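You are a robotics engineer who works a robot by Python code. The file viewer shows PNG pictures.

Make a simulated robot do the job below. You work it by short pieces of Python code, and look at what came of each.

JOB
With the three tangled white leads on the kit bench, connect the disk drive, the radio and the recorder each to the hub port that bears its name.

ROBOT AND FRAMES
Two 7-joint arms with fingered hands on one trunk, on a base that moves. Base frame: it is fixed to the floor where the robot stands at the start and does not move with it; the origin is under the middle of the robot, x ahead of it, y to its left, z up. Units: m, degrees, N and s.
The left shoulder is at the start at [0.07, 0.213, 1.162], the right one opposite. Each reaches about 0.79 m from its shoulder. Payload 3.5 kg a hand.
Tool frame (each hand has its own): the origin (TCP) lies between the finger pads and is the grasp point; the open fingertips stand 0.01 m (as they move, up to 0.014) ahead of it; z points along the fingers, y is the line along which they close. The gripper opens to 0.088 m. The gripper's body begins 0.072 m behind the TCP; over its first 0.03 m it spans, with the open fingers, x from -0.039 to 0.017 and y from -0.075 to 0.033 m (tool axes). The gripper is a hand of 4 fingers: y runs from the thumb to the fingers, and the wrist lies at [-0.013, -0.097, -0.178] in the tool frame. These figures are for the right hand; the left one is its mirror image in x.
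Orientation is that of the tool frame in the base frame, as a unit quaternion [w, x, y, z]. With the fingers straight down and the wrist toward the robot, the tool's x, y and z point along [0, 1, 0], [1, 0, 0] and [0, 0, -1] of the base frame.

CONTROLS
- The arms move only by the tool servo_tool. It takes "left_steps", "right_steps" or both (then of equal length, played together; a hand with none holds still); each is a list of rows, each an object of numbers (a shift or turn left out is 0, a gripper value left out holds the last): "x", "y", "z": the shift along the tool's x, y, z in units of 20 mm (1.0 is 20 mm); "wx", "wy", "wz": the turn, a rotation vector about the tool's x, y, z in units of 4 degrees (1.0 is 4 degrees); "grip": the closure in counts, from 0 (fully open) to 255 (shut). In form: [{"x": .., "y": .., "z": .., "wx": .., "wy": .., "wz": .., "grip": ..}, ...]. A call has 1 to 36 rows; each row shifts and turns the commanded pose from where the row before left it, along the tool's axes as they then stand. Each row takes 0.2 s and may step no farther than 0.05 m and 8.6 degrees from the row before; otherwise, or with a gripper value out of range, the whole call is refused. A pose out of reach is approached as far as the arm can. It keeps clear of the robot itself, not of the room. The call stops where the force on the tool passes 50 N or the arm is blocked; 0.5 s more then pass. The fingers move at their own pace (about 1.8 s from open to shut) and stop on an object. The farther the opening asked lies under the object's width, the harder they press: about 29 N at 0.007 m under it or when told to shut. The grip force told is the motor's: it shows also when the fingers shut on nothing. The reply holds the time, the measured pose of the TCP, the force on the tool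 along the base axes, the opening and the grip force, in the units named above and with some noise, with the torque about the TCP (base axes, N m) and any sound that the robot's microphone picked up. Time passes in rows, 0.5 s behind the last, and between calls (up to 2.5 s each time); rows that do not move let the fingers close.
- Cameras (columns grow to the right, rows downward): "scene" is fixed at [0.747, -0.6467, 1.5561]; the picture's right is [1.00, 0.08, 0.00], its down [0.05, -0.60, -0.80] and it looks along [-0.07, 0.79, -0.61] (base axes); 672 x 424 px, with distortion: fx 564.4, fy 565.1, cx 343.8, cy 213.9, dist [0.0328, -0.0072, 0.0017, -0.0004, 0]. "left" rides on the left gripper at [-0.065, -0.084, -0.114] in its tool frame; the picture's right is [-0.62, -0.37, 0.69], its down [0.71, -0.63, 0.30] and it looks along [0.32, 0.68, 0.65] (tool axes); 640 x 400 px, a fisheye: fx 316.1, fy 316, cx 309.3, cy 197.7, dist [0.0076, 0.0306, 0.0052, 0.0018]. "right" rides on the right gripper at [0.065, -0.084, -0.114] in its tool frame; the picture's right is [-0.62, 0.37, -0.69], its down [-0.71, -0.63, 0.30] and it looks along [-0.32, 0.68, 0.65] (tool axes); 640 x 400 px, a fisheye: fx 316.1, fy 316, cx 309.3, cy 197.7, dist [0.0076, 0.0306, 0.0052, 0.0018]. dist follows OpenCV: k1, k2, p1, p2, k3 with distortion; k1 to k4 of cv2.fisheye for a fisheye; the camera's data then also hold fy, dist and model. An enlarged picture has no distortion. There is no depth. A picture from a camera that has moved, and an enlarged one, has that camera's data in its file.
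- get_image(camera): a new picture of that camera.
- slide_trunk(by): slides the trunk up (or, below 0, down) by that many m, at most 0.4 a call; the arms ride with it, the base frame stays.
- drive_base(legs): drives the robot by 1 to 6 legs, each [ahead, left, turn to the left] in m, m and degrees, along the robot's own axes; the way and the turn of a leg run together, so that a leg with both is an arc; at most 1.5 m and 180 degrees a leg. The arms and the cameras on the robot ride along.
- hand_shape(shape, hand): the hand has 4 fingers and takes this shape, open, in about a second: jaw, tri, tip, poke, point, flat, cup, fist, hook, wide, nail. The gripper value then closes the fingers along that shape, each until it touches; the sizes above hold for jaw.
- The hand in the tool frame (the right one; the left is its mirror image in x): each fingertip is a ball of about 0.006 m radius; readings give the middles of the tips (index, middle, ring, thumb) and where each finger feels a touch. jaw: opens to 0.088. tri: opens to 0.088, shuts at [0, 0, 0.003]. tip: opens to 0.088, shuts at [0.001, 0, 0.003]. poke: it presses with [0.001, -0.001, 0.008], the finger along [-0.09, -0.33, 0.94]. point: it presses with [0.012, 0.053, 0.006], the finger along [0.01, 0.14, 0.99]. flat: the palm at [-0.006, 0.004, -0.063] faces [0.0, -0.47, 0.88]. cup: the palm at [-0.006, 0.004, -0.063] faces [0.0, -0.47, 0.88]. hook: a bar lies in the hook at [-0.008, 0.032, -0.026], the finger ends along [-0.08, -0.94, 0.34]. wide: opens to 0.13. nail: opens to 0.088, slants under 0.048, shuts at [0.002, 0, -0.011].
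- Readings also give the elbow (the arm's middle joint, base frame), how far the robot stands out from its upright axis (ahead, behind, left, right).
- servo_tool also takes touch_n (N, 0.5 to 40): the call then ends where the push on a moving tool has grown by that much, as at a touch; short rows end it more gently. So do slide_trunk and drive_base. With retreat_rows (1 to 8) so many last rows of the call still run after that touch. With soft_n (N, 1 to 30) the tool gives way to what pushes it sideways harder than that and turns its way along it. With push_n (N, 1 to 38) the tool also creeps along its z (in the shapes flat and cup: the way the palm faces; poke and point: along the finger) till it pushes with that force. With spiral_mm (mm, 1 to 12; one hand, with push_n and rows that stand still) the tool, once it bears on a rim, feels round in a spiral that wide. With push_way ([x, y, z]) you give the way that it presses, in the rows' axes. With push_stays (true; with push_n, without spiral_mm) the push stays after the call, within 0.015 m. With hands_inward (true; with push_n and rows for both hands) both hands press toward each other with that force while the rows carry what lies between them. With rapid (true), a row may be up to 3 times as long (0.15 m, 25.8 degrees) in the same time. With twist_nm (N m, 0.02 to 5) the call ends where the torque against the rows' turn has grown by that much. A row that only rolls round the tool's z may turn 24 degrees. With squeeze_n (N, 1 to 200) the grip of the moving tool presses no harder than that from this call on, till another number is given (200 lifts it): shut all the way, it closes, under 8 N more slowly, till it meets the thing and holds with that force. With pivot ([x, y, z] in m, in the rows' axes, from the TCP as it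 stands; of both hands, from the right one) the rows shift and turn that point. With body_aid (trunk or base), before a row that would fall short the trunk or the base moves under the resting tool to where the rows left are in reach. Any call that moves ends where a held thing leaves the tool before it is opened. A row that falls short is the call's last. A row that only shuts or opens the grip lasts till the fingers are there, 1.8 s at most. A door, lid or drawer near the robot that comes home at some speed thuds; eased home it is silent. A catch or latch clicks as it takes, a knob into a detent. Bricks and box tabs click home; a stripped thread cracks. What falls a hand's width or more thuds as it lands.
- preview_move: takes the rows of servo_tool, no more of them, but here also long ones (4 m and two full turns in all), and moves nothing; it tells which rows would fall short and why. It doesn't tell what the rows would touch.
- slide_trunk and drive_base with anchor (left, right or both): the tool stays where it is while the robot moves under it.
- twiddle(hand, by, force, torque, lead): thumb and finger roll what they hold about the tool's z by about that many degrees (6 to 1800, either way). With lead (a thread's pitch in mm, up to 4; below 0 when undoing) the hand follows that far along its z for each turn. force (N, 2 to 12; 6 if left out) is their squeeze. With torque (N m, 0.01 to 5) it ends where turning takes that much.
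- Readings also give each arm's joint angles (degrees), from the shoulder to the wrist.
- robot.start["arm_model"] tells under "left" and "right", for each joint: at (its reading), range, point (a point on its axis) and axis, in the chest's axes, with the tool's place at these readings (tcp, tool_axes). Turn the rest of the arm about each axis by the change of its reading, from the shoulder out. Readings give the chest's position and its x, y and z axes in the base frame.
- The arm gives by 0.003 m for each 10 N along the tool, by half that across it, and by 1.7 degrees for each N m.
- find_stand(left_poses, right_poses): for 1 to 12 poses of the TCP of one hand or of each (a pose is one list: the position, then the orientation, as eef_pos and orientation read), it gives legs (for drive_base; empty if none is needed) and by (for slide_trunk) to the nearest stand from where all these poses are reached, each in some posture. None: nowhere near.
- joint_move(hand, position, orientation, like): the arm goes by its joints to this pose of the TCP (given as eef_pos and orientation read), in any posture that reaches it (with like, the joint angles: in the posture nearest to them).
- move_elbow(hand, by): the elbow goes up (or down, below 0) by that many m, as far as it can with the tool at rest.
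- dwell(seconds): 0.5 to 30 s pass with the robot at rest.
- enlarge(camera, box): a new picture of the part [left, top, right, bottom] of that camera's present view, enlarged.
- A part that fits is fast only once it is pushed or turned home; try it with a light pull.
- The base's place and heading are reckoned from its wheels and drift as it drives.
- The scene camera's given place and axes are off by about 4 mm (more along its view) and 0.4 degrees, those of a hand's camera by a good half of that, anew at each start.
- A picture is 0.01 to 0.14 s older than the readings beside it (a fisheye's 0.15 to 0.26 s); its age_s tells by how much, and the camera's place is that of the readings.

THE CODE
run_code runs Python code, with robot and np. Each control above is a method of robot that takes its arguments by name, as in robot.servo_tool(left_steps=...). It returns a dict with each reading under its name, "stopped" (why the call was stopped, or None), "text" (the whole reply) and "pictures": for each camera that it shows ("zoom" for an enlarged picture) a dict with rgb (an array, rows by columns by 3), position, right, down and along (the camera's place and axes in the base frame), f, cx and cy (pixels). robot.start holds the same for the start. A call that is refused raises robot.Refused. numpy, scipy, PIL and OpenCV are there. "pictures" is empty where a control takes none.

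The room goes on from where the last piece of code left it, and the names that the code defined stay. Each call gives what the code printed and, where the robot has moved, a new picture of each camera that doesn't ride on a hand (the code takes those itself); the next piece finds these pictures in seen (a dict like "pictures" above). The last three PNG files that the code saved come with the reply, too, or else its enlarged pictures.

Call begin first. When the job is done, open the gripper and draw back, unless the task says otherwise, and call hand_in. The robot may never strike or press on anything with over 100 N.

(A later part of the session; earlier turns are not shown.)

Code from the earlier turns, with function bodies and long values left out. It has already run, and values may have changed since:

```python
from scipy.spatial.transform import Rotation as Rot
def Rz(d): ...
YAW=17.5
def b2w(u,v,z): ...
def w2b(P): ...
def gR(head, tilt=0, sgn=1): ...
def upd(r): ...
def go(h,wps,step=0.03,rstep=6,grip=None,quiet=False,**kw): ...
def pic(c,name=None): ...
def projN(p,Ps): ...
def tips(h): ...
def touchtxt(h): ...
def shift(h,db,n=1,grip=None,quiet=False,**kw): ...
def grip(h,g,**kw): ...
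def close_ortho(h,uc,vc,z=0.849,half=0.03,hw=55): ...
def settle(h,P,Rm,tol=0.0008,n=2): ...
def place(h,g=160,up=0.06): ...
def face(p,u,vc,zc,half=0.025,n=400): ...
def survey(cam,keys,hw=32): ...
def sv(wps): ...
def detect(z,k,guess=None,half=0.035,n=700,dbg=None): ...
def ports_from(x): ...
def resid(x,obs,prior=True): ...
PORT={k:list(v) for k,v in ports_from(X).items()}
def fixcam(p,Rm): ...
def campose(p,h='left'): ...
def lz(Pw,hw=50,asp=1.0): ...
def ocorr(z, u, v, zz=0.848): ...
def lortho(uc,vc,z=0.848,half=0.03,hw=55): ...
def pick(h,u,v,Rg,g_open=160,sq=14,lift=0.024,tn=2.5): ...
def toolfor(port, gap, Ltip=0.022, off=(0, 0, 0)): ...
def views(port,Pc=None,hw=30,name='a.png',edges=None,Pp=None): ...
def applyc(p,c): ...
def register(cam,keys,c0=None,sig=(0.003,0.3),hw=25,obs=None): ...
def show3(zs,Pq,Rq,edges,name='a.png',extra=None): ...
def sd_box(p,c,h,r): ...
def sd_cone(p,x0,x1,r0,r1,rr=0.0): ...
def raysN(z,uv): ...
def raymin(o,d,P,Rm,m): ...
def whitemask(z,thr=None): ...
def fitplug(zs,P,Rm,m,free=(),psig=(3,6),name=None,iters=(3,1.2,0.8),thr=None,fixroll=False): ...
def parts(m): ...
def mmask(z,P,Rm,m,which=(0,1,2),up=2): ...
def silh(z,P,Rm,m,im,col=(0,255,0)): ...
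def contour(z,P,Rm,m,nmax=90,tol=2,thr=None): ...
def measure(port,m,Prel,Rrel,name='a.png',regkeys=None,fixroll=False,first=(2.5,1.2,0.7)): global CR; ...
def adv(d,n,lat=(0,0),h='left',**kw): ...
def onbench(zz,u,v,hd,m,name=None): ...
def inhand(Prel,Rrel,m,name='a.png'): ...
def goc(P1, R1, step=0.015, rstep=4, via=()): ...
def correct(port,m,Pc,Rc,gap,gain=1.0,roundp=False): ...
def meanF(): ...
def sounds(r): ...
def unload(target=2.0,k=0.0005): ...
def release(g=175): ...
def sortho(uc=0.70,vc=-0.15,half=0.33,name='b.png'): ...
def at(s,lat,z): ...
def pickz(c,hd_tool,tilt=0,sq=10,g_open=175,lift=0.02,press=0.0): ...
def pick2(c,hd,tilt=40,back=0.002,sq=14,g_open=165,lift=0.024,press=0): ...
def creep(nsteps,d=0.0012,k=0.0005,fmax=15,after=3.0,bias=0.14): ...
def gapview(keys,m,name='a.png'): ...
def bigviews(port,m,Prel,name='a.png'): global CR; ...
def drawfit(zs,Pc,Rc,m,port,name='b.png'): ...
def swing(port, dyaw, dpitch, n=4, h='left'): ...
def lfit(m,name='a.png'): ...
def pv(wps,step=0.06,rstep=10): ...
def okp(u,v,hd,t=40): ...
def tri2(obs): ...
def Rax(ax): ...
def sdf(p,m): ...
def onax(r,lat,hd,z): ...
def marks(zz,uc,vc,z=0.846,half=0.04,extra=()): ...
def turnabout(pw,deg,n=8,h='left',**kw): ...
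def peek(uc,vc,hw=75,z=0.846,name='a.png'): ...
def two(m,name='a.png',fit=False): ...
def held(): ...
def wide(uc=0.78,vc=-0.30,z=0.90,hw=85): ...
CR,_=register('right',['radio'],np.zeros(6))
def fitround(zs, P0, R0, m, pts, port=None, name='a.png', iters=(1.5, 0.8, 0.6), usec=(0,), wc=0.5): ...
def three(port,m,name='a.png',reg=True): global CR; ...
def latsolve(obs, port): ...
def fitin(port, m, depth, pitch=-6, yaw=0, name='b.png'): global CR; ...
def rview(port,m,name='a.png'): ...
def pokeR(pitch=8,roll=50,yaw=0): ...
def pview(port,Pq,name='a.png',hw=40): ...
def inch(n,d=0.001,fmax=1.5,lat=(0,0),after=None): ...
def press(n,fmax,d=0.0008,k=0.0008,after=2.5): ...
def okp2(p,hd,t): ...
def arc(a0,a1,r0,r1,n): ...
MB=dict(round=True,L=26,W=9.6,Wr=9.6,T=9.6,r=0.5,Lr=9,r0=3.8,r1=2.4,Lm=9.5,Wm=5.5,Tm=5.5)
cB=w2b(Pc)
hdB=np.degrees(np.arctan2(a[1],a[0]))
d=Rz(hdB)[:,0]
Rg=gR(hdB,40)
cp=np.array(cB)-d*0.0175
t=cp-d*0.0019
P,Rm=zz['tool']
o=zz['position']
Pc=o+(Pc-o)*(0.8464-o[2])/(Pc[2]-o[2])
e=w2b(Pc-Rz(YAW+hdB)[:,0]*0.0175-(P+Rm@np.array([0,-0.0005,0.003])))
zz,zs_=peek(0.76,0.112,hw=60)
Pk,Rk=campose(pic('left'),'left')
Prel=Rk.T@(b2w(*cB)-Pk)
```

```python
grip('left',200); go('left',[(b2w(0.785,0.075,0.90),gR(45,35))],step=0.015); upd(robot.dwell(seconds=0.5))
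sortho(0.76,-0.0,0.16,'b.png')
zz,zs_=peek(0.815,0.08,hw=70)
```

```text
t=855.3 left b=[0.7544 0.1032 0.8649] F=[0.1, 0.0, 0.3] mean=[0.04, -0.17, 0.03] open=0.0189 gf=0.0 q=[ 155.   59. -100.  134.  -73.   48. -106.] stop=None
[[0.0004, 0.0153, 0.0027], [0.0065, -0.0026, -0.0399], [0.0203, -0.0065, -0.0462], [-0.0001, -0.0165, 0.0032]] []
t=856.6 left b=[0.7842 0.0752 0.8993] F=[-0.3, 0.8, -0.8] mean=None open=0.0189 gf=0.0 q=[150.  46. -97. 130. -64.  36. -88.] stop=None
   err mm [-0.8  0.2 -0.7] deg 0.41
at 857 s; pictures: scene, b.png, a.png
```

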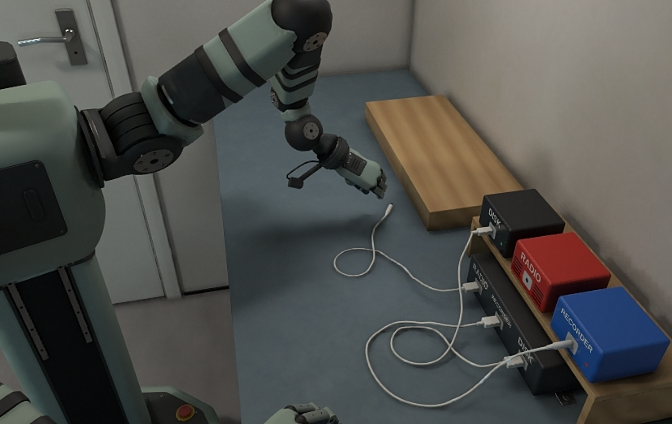

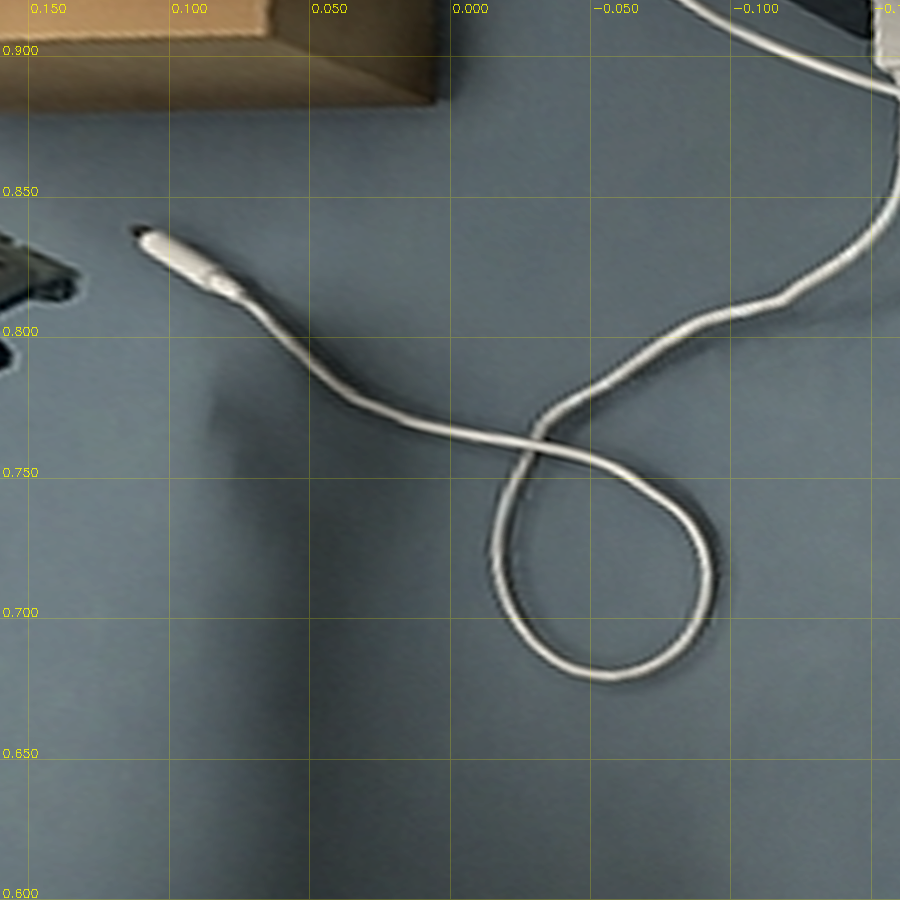

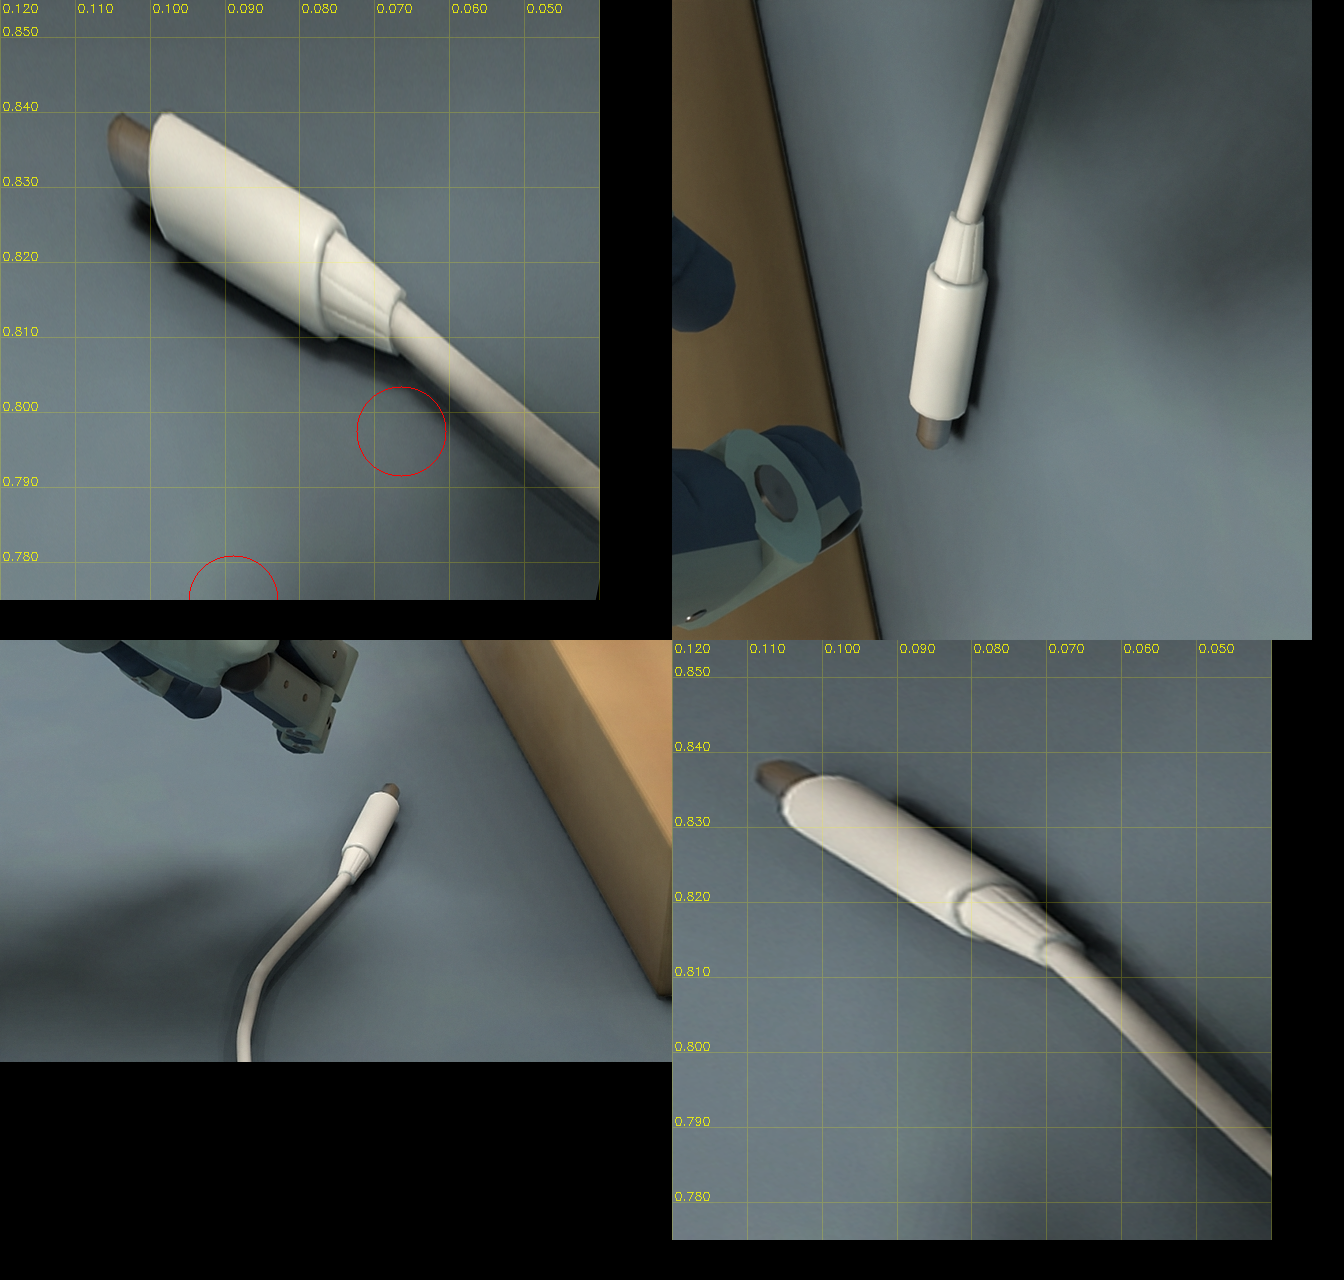

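```python
Pc,Rc=fitround([zz,zs_],b2w(0.8245,0.0855,0.8462),Rz(YAW+58),MB,[],None,name='b.png',usec=(0,1),iters=(2,1,0.6))
cB=w2b(Pc); a=Rz(YAW).T@Rc[:,0]; hdB=np.degrees(np.arctan2(a[1],a[0]))
d=Rz(hdB)[:,0]; Rg=gR(hdB,40); t=np.array(cB)-d*0.004
go('left',[(b2w(t[0],t[1],0.885),Rg)],grip=200,quiet=True,step=0.015)
go('left',[(b2w(t[0],t[1],0.860),Rg)],step=0.006,touch_n=3); upd(robot.dwell(seconds=0.5))
es=[]
for k in range(2):
    zz=lz(b2w(*cB),55); P,Rm=zz['tool']
    Pc,Rc,_=fitplug([zz],b2w(*cB),Rz(YAW+hdB),MB,iters=(2,1,0.6),psig=(2,1),fixroll=True,name='a.png')
    T=P+Rm@np.array([0,-0.0005,0.003])
    for Q in (Pc,b2w(*cB)):
        e=Rz(YAW+hdB).T@(Q-Rz(YAW+hdB)[:,0]*0.002-T); es.append(e); print('along,left,up',e*1000)
```

```text
plug [0.8254 0.0876 0.8457] yaw 58.1 pitch(down+) 0.1 res []
t=859.6 left b=[0.8251 0.0836 0.8598] F=[-0.5, -0.9, 0.6] mean=None open=0.0189 gf=0.1 q=[138.  44. -73. 123. -24.  48. -47.] stop=None
   err mm [ 1.9 -0.5 -0.2] deg 0.61
plug [0.8273 0.0869 0.8455] yaw,pitch(down+),roll [58.5  0.1  0. ] {}
along,left,up [  0.1205  -0.9772 -12.2331]
along,left,up [ -0.3401   0.9636 -12.0225]
plug [0.8276 0.0872 0.8454] yaw,pitch(down+),roll [58.3  0.2  0. ] {}
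along,left,up [  0.4921  -1.139  -12.3338]
along,left,up [ -0.3401   0.9636 -12.0225]
at 860 s; pictures: scene, b.png, a.png
```

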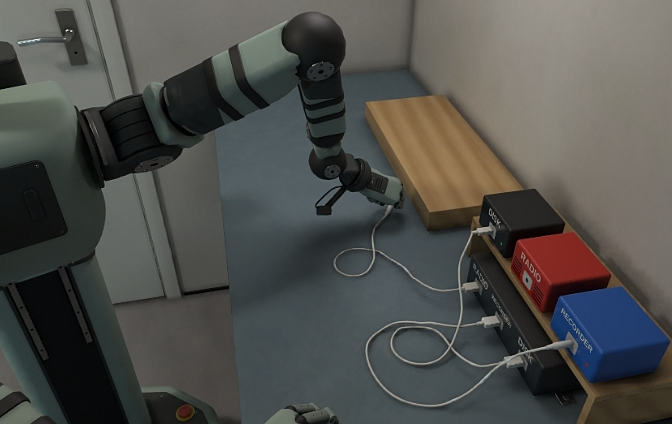

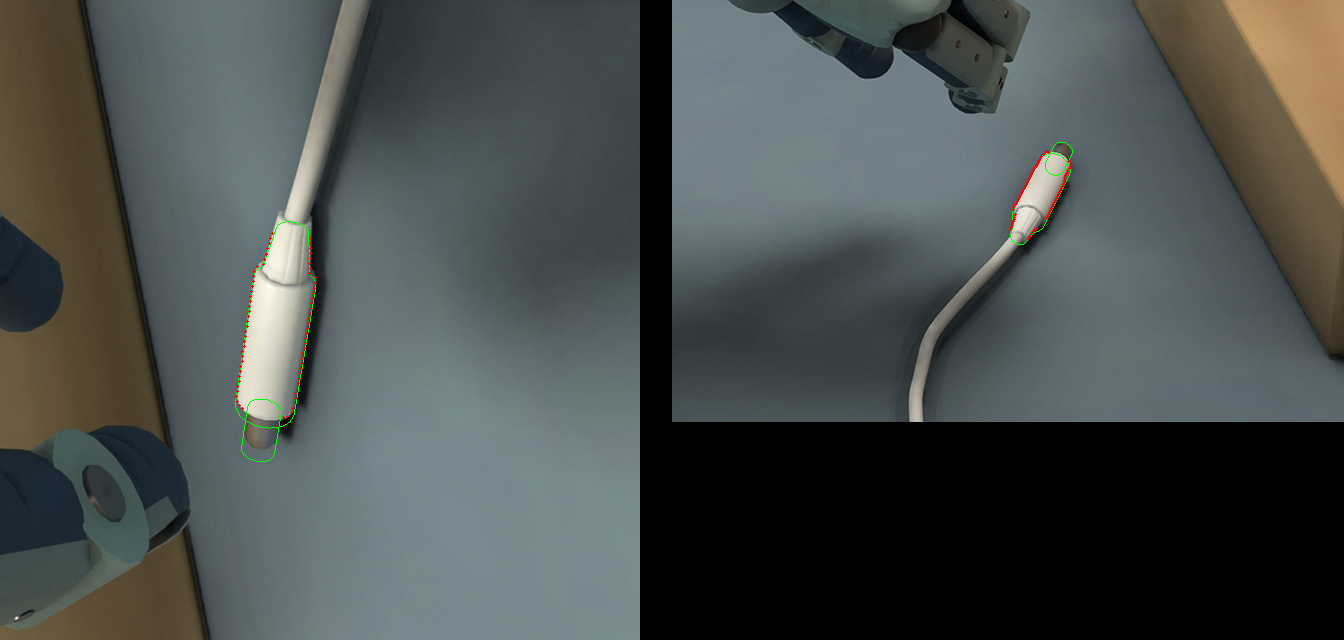

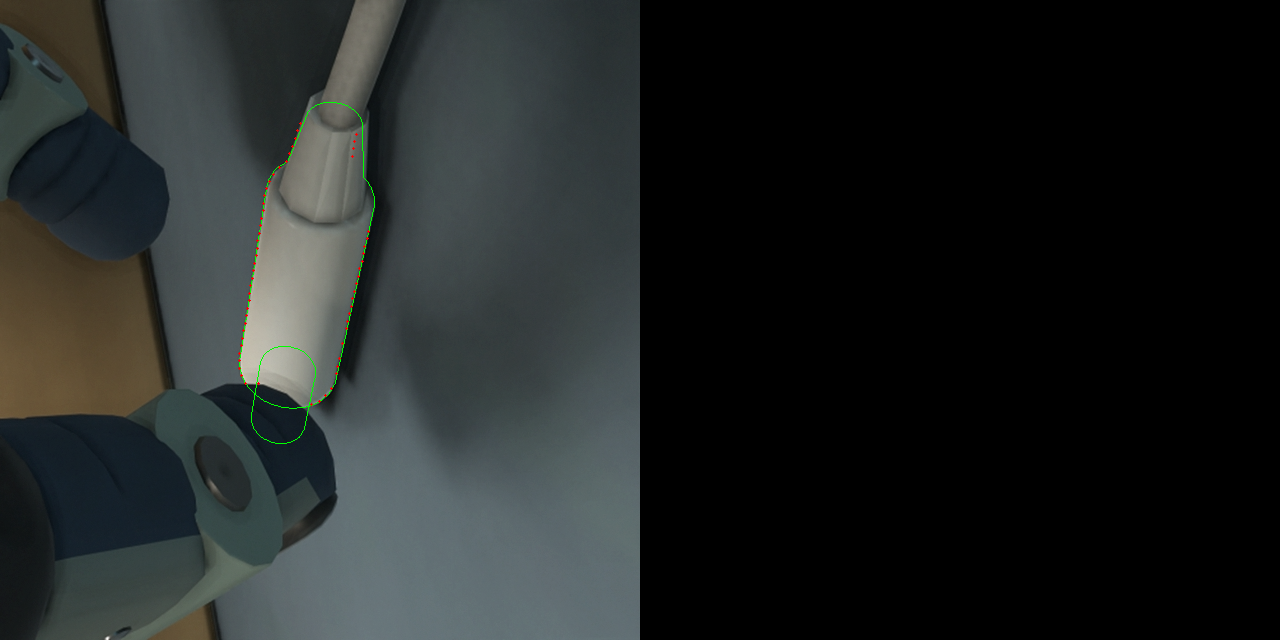

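```python
shift('left',Rz(hdB)@np.array([0,-0.0003,-0.005]),n=3,quiet=True)
grip('left',210)
shift('left',(0,0,-0.009),n=9,touch_n=3.0); print(tips('left')[[0,3]],touchtxt('left'))
shift('left',(0,0,-0.0006),n=1); 
Pk,Rk=campose(pic('left'),'left'); print(w2b(Pk))
grip('left',255,squeeze_n=3); upd(robot.dwell(seconds=0.6)); held(); print(meanF())
Prel=Rk.T@(b2w(*cB)-Pk); Rrel=Rk.T@Rz(YAW+hdB); print(Prel)
for i in range(2):
    shift('left',(0,0,0.007),n=3,quiet=True); held()
upd(robot.dwell(seconds=0.8)); held()
z1,z3=two(MB)
```

```text
t=862.8 left b=[0.824  0.0839 0.8556] F=[-1.1, 0.6, -0.3] mean=[0.15, -0.04, -0.14] open=0.0168 gf=0.1 q=[137.  45. -72. 122. -23.  48. -47.] stop=None
[[0.001, 0.0131, 0.0034], [0.0071, -0.0023, -0.0395], [0.0211, -0.0063, -0.0452], [0.0003, -0.0141, 0.002]] []
t=865.2 left b=[0.8245 0.0836 0.8484] F=[0.7, -0.3, 1.1] mean=None open=0.0168 gf=3.4 q=[137.  46. -71. 122. -22.  48. -47.] stop=stopped in row 9 (left hand): the force on the tool changed by as much as was asked; the commanded pose now lies on the row's line, as far along as the tool got
[[0.8325 0.0793 0.8453]
 [0.8154 0.0894 0.8479]] ['left_touch: [[-0.0035, 0.0108, 0.0086], -, -, -]']
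t=866.0 left b=[0.8252 0.0819 0.8506] F=[-0.4, -0.2, 1.8] mean=None open=0.0157 gf=0.1 q=[137.  46. -71. 122. -22.  49. -47.] stop=None
[0.8255 0.0841 0.8499]
t=867.5 left b=[0.8254 0.0818 0.8507] F=[0.4, -1.7, 5.1] mean=[0.37, -0.16, 3.99] open=0.0037 gf=3.4 q=[137.  46. -71. 122. -22.  49. -47.] stop=None
[[-0.0012, 0.0081, 0.0035], [0.0066, -0.003, -0.0441], [0.0207, -0.0054, -0.0499], [0.0001, -0.0087, 0.0012]] ['left_touch: [[-0.0026, 0.0077, 0.0072], -, -, [-0.0024, -0.0049, 0.004]]']
  tips [-0.0012, 0.0081, 0.0035] [0.0001, -0.0087, 0.0012] ['left_touch: [[-0.0022, 0.0079, 0.0078], -, -, [-0.0014, -0.0051, 0.004]]']
[-0.413  -1.1694  4.58  ]
[-0.0005 -0.0019  0.005 ]
  tips [-0.0012, 0.0081, 0.0035] [0.0001, -0.0087, 0.0012] ['left_touch: [[-0.0009, 0.0041, 0.0052], -, -, [-0.002, -0.0053, 0.0041]]']
  tips [-0.0012, 0.0081, 0.0035] [0.0001, -0.0087, 0.0012] ['left_touch: [[-0.0008, 0.0043, 0.0052], -, -, [-0.0022, -0.0048, 0.004]]']
  tips [-0.0012, 0.0081, 0.0035] [-0.0014, -0.0101, 0.0018] ['left_touch: [[-0.0014, 0.0041, 0.0048], -, -, [-0.0029, -0.0058, 0.0041]]']
at 871 s; pictures: scene, a.png
```

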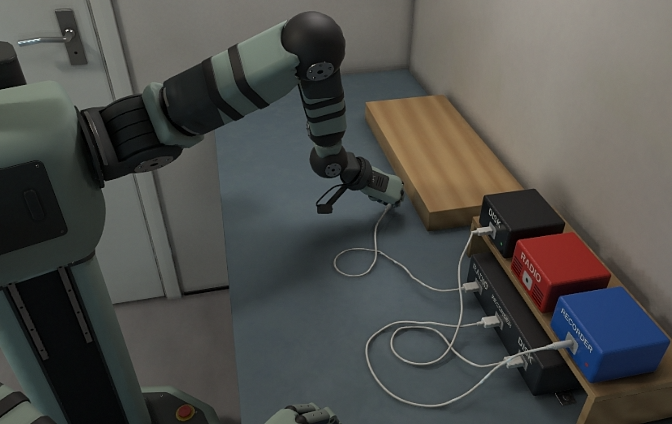

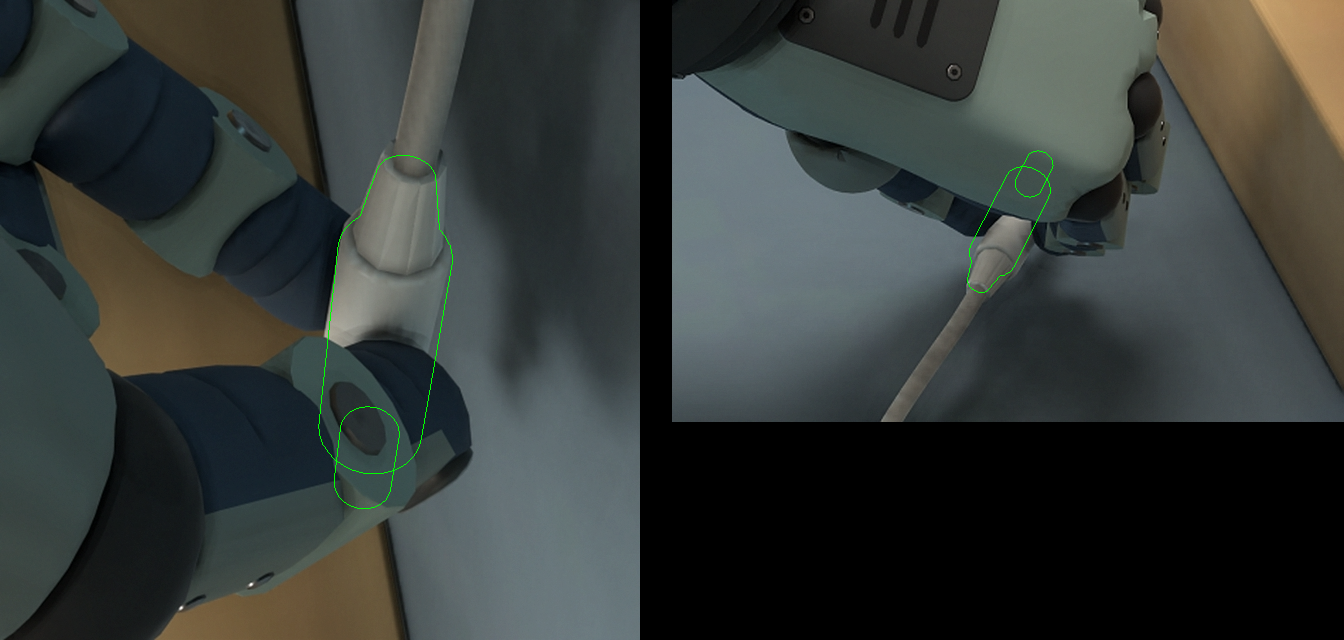

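```python
MM=MB
w1=[(b2w(0.815,0.05,0.90),gR(45,40)),(b2w(0.81,-0.04,0.96),gR(20,40)),(b2w(0.81,-0.14,1.01),gR(5,40))]
w2=[(b2w(0.82,-0.26,1.01),gR(1,40)),(b2w(0.88,-0.27,0.959),gR(1,40))]
pv(w1+w2)
go('left',w1,step=0.009,rstep=2.5); held()
upd(robot.dwell(seconds=0.5)); wide(0.78,-0.14,0.90)
```

```text
12 every row is in reach
t=877.6 left b=[ 0.8099 -0.1401  1.0108] F=[0.0, 1.3, -0.5] mean=None open=0.0033 gf=3.2 q=[146.  17. -83. 126. -67.  16. -90.] stop=None
   err mm [-0.1 -0.1  0.8] deg 0.21
  tips [-0.0012, 0.0081, 0.0035] [-0.0014, -0.0095, 0.0027] ['left_touch: [[-0.0012, 0.0045, 0.0046], -, -, [-0.0017, -0.0045, 0.0045]]']
at 878 s; pictures: scene, a.png
```

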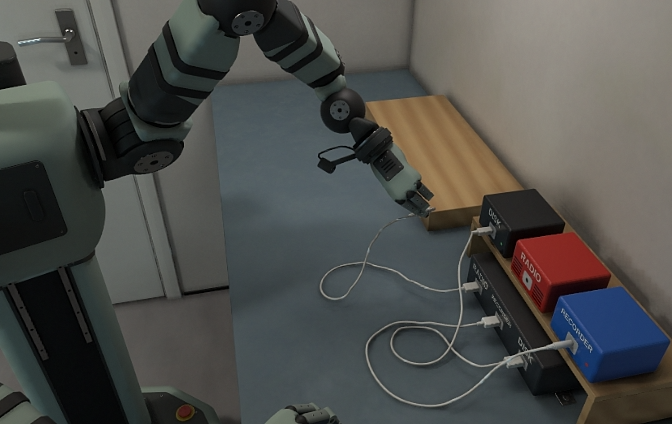

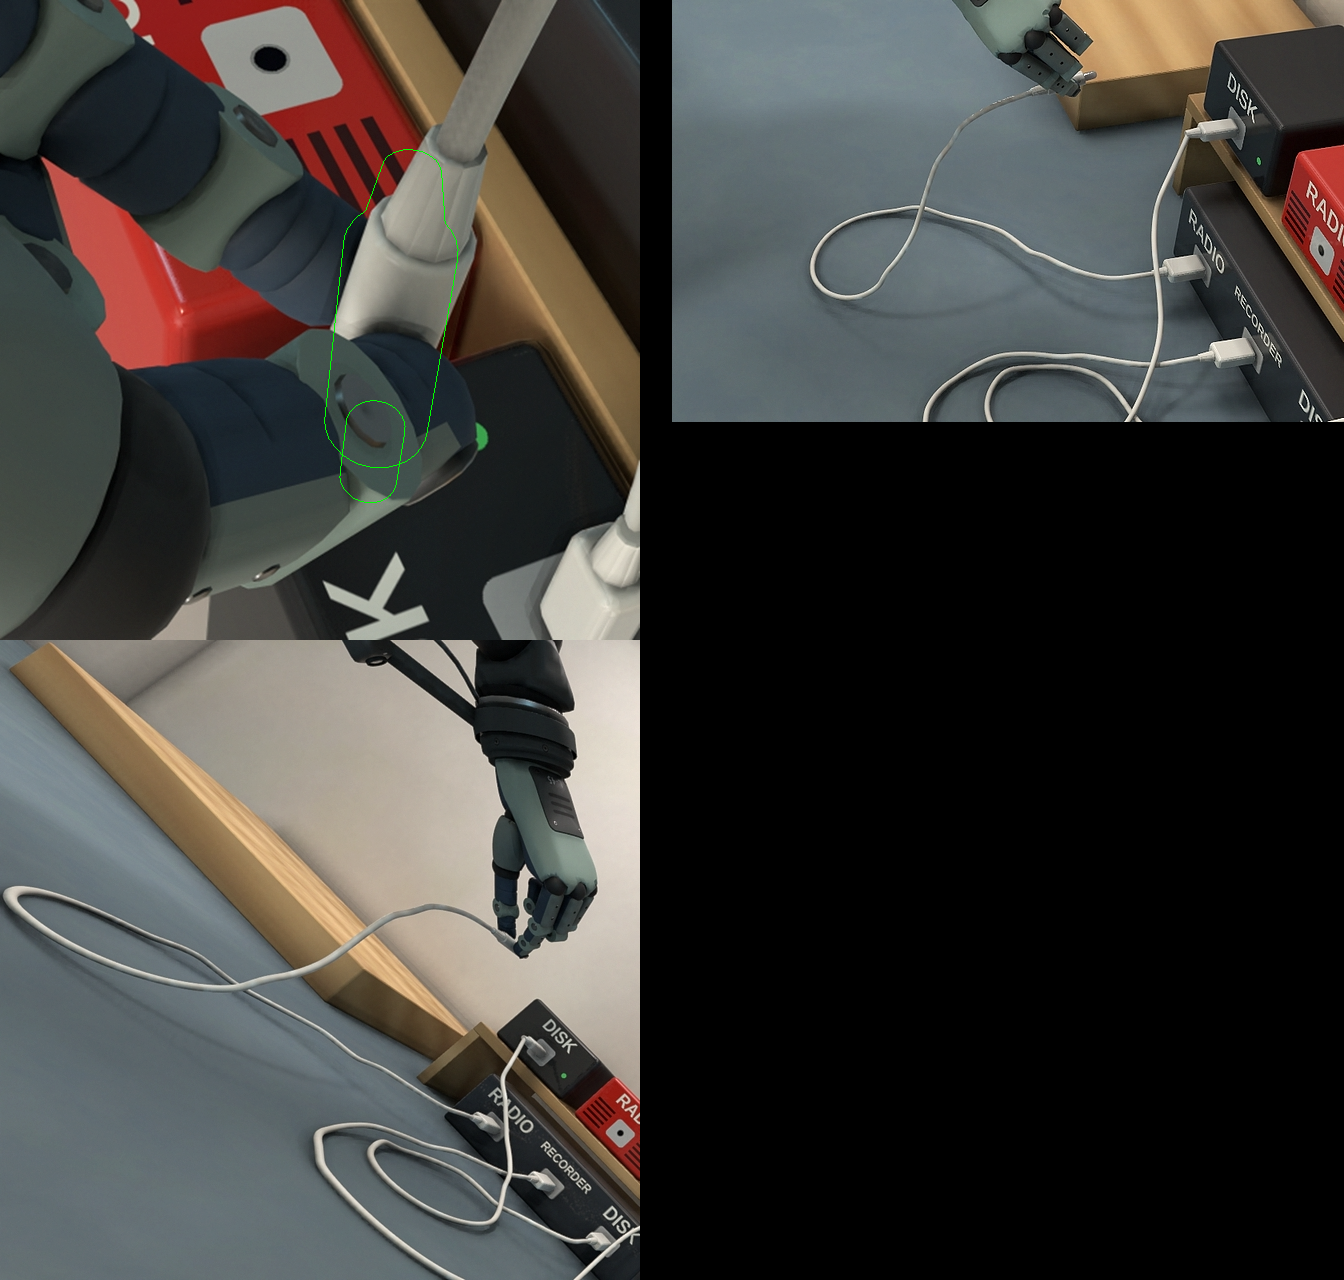

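```python
go('left',[(b2w(0.82,-0.26,1.0),gR(1,36)),(b2w(0.885,-0.27,0.959),gR(1,33))],step=0.009,rstep=2.5); held()
upd(robot.dwell(seconds=0.5))
Rrel0=Rrel.copy(); Rrel=Rrel0@Rot.from_euler('y',-9,degrees=True).as_matrix()
FREE=[]
def regplug(keys_models):
    pass
try:
    CR,_=register('right',['radio'],CR,sig=(0.002,0.3))
except Exception as e: print('reg',e)
zs,P,Rm=three('radio',MB,reg=False)
```

```text
t=883.6 left b=[ 0.8842 -0.2695  0.9601] F=[0.6, -0.7, -0.2] mean=None open=0.0033 gf=3.3 q=[129.  21. -62.  93. -54.  14. -57.] stop=None
   err mm [-0.8  0.5  1.1] deg 0.66
  tips [-0.0012, 0.0081, 0.0035] [-0.0014, -0.0095, 0.0027] ['left_touch: [[-0.0006, 0.0045, 0.0047], -, -, [-0.0019, -0.0047, 0.0043]]']
radio not found
numpy/_core/fromnumeric.py:3860: RuntimeWarning: Mean of empty slice.
  return _methods._mean(a, axis=axis, dtype=dtype,
numpy/_core/_methods.py:144: RuntimeWarning: invalid value encountered in scalar divide
  ret = ret.dtype.type(ret / rcount)
right [-0.1483  0.1272 -0.6989] [-0.0443  0.0578  0.0445] rms nan
at 884 s; pictures: scene, a.png
```

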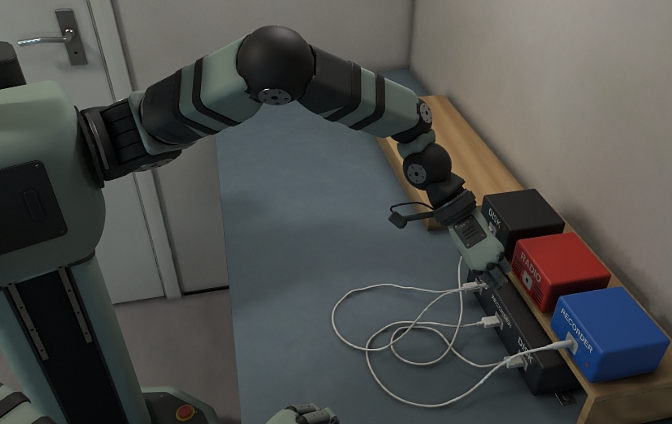

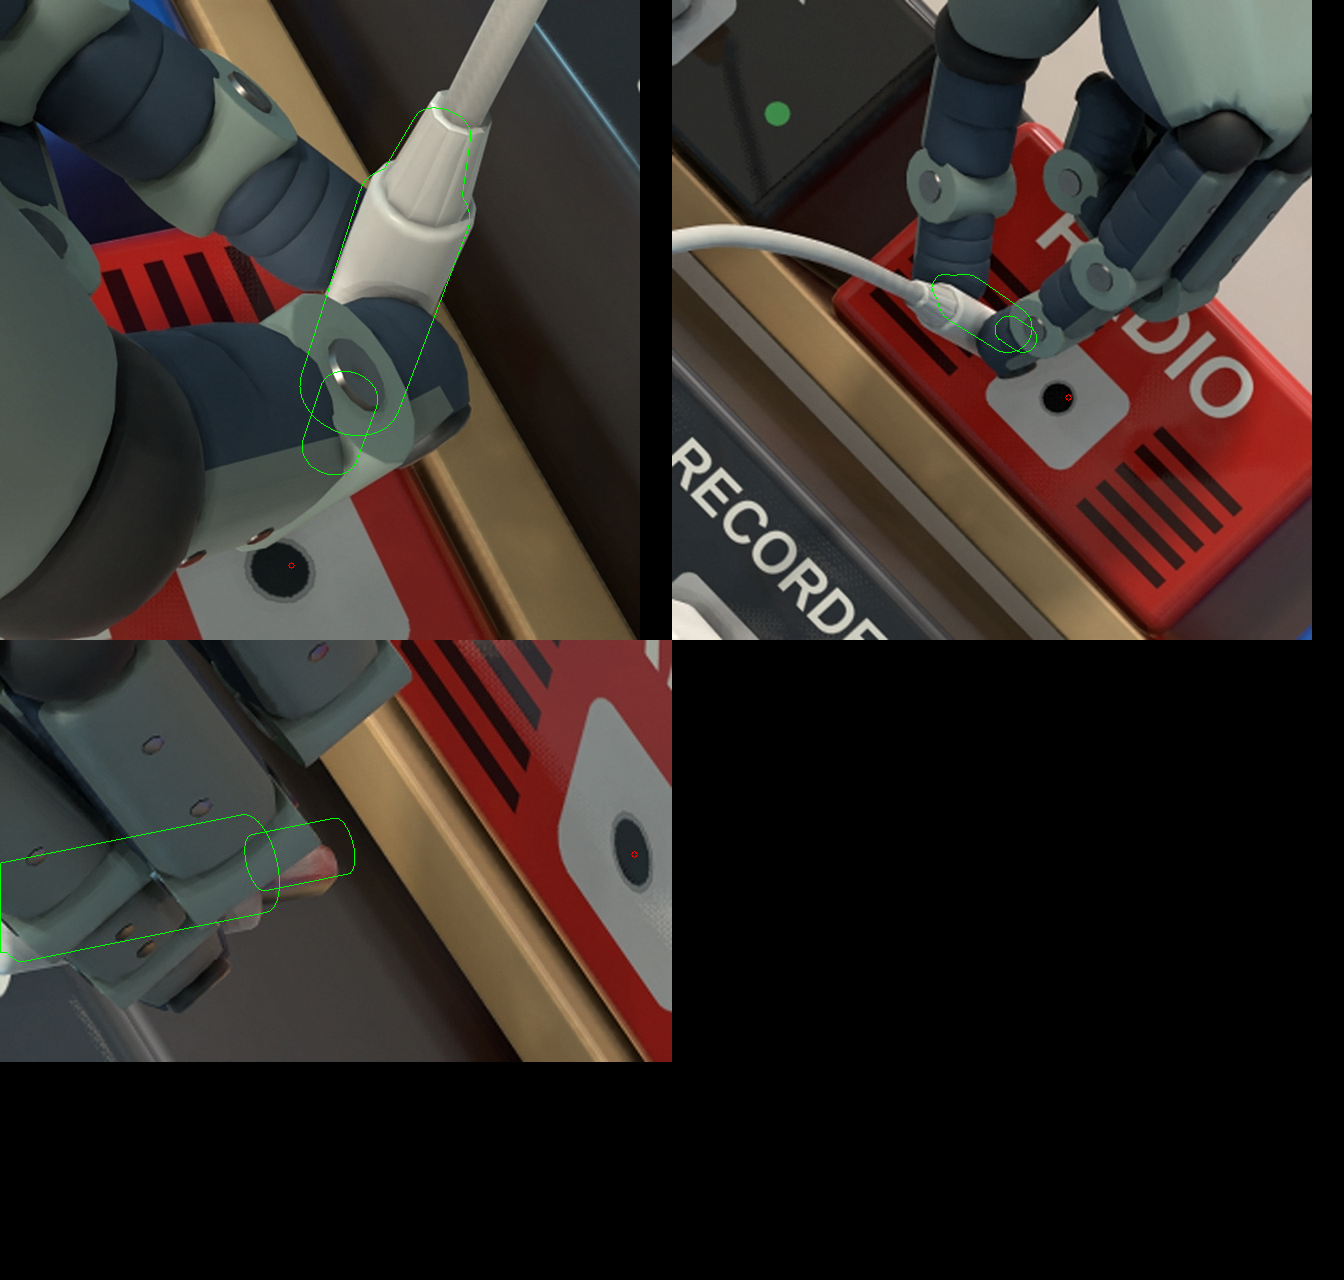

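```python
def tie(z,port,uv):
    d=raysN(z,np.array([uv],float))[0]; X=b2w(*PORT[port]); e=X-z['position']; e=e-d*(e@d)
    z2=dict(z); z2['position']=z['position']+e; return z2
zt=[tie(zs[0],'radio',(280,570)),tie(zs[1],'radio',(386,397)),tie(zs[2],'radio',(631,212))]
Pc,Rc=fitround(zt,P+Rm@Prel+b2w(-0.001,0,-0.0015),Rm@Rrel,MB,[(0,'rear',(462,110),0.4),(1,'rear',(253,296),0.4),(2,'tip',(335,226),0.25)],'radio')
print(np.round(Rm.T@(Pc-P)*1000,1))
```

```text
plug [ 0.8875 -0.2678  0.954 ] yaw 0.2 pitch(down+) -4.1 res [np.float64(0.68), np.float64(0.81), np.float64(0.06)]
tip-port (along,left,up) [-30.2   3.    1.8]
[-2.4 -0.9  6.4]
at 884 s; pictures: a.png
```

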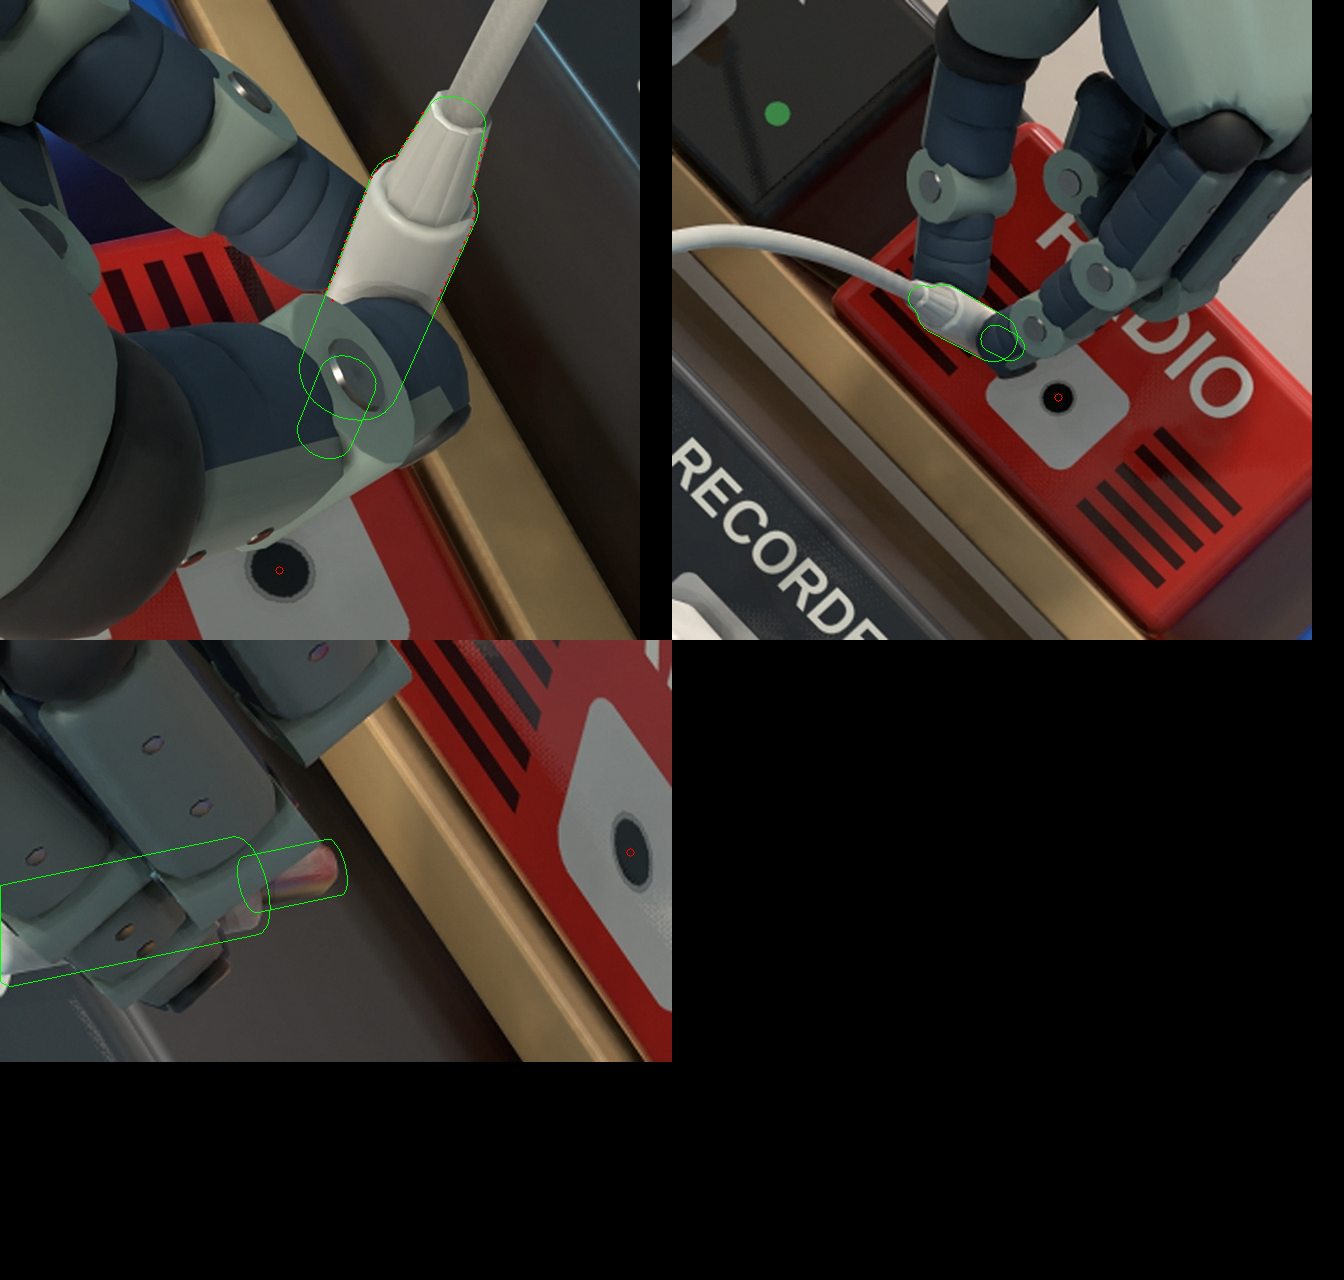

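```python
dl=zt[0]['position']-zs[0]['position']; print(w2b(dl)*1000)
Prel=Rm.T@(Pc-dl-P); Rrel=Rm.T@Rc; print(Prel)
correct('radio',MB,Pc,Rc,0.003,gain=0.7); held()
zs,P,Rm=three('radio',MB,reg=False)
```

```text
[-0.4513  0.0615 -1.2566]
[-0.0013 -0.0008  0.0056]
t=886.4 left b=[ 0.9132 -0.273   0.9599] F=[0.2, -0.5, -0.4] mean=[-0.07, -0.07, -0.48] open=0.0033 gf=2.4 q=[128.  26. -61.  82. -54.   8. -52.] stop=None
  tips [-0.0012, 0.0081, 0.0035] [-0.0014, -0.0095, 0.0027] ['left_touch: [[-0.0017, 0.004, 0.0053], -, -, [-0.0023, -0.0051, 0.0044]]']
at 886 s; pictures: scene, a.png
```

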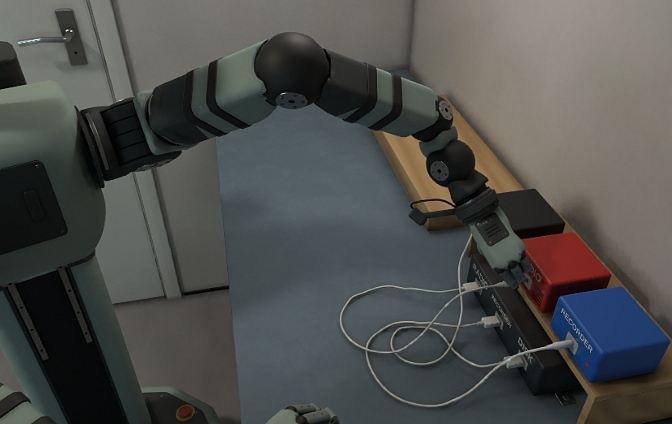

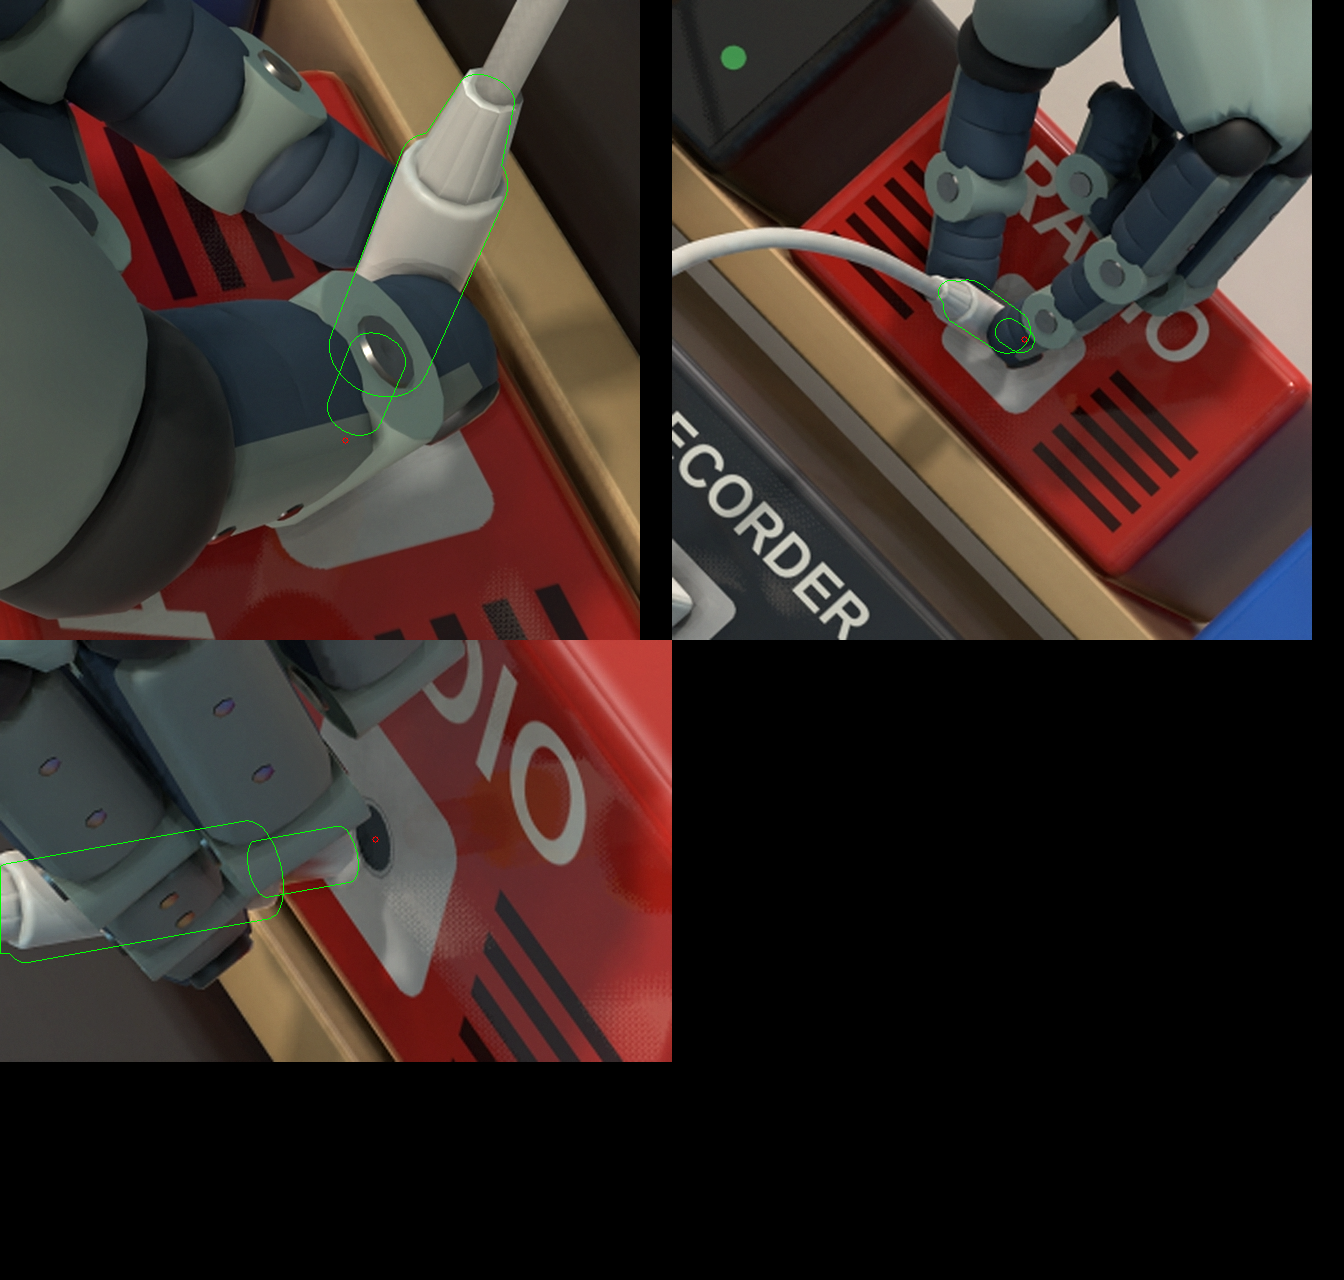

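```python
zt=[zs[0],tie(zs[1],'radio',(341.5,344)),tie(zs[2],'radio',(374,198))]
Pc,Rc=fitround(zt,P+Rm@Prel,Rm@Rrel,MB,[(0,'rear',(492,88),0.8),(1,'rear',(266,290),0.4),(2,'tip',(352,216),0.25)],'radio',usec=(0,1,2))
print(np.round(Rm.T@(Pc-P)*1000,1))
```

```text
plug [ 0.9143 -0.2709  0.9537] yaw -2.9 pitch(down+) -1.4 res [np.float64(2.12), np.float64(0.66), np.float64(0.37)]
tip-port (along,left,up) [-3.4 -1.7  0.4]
[-0.7 -1.2  5.1]
at 886 s; pictures: a.png
```

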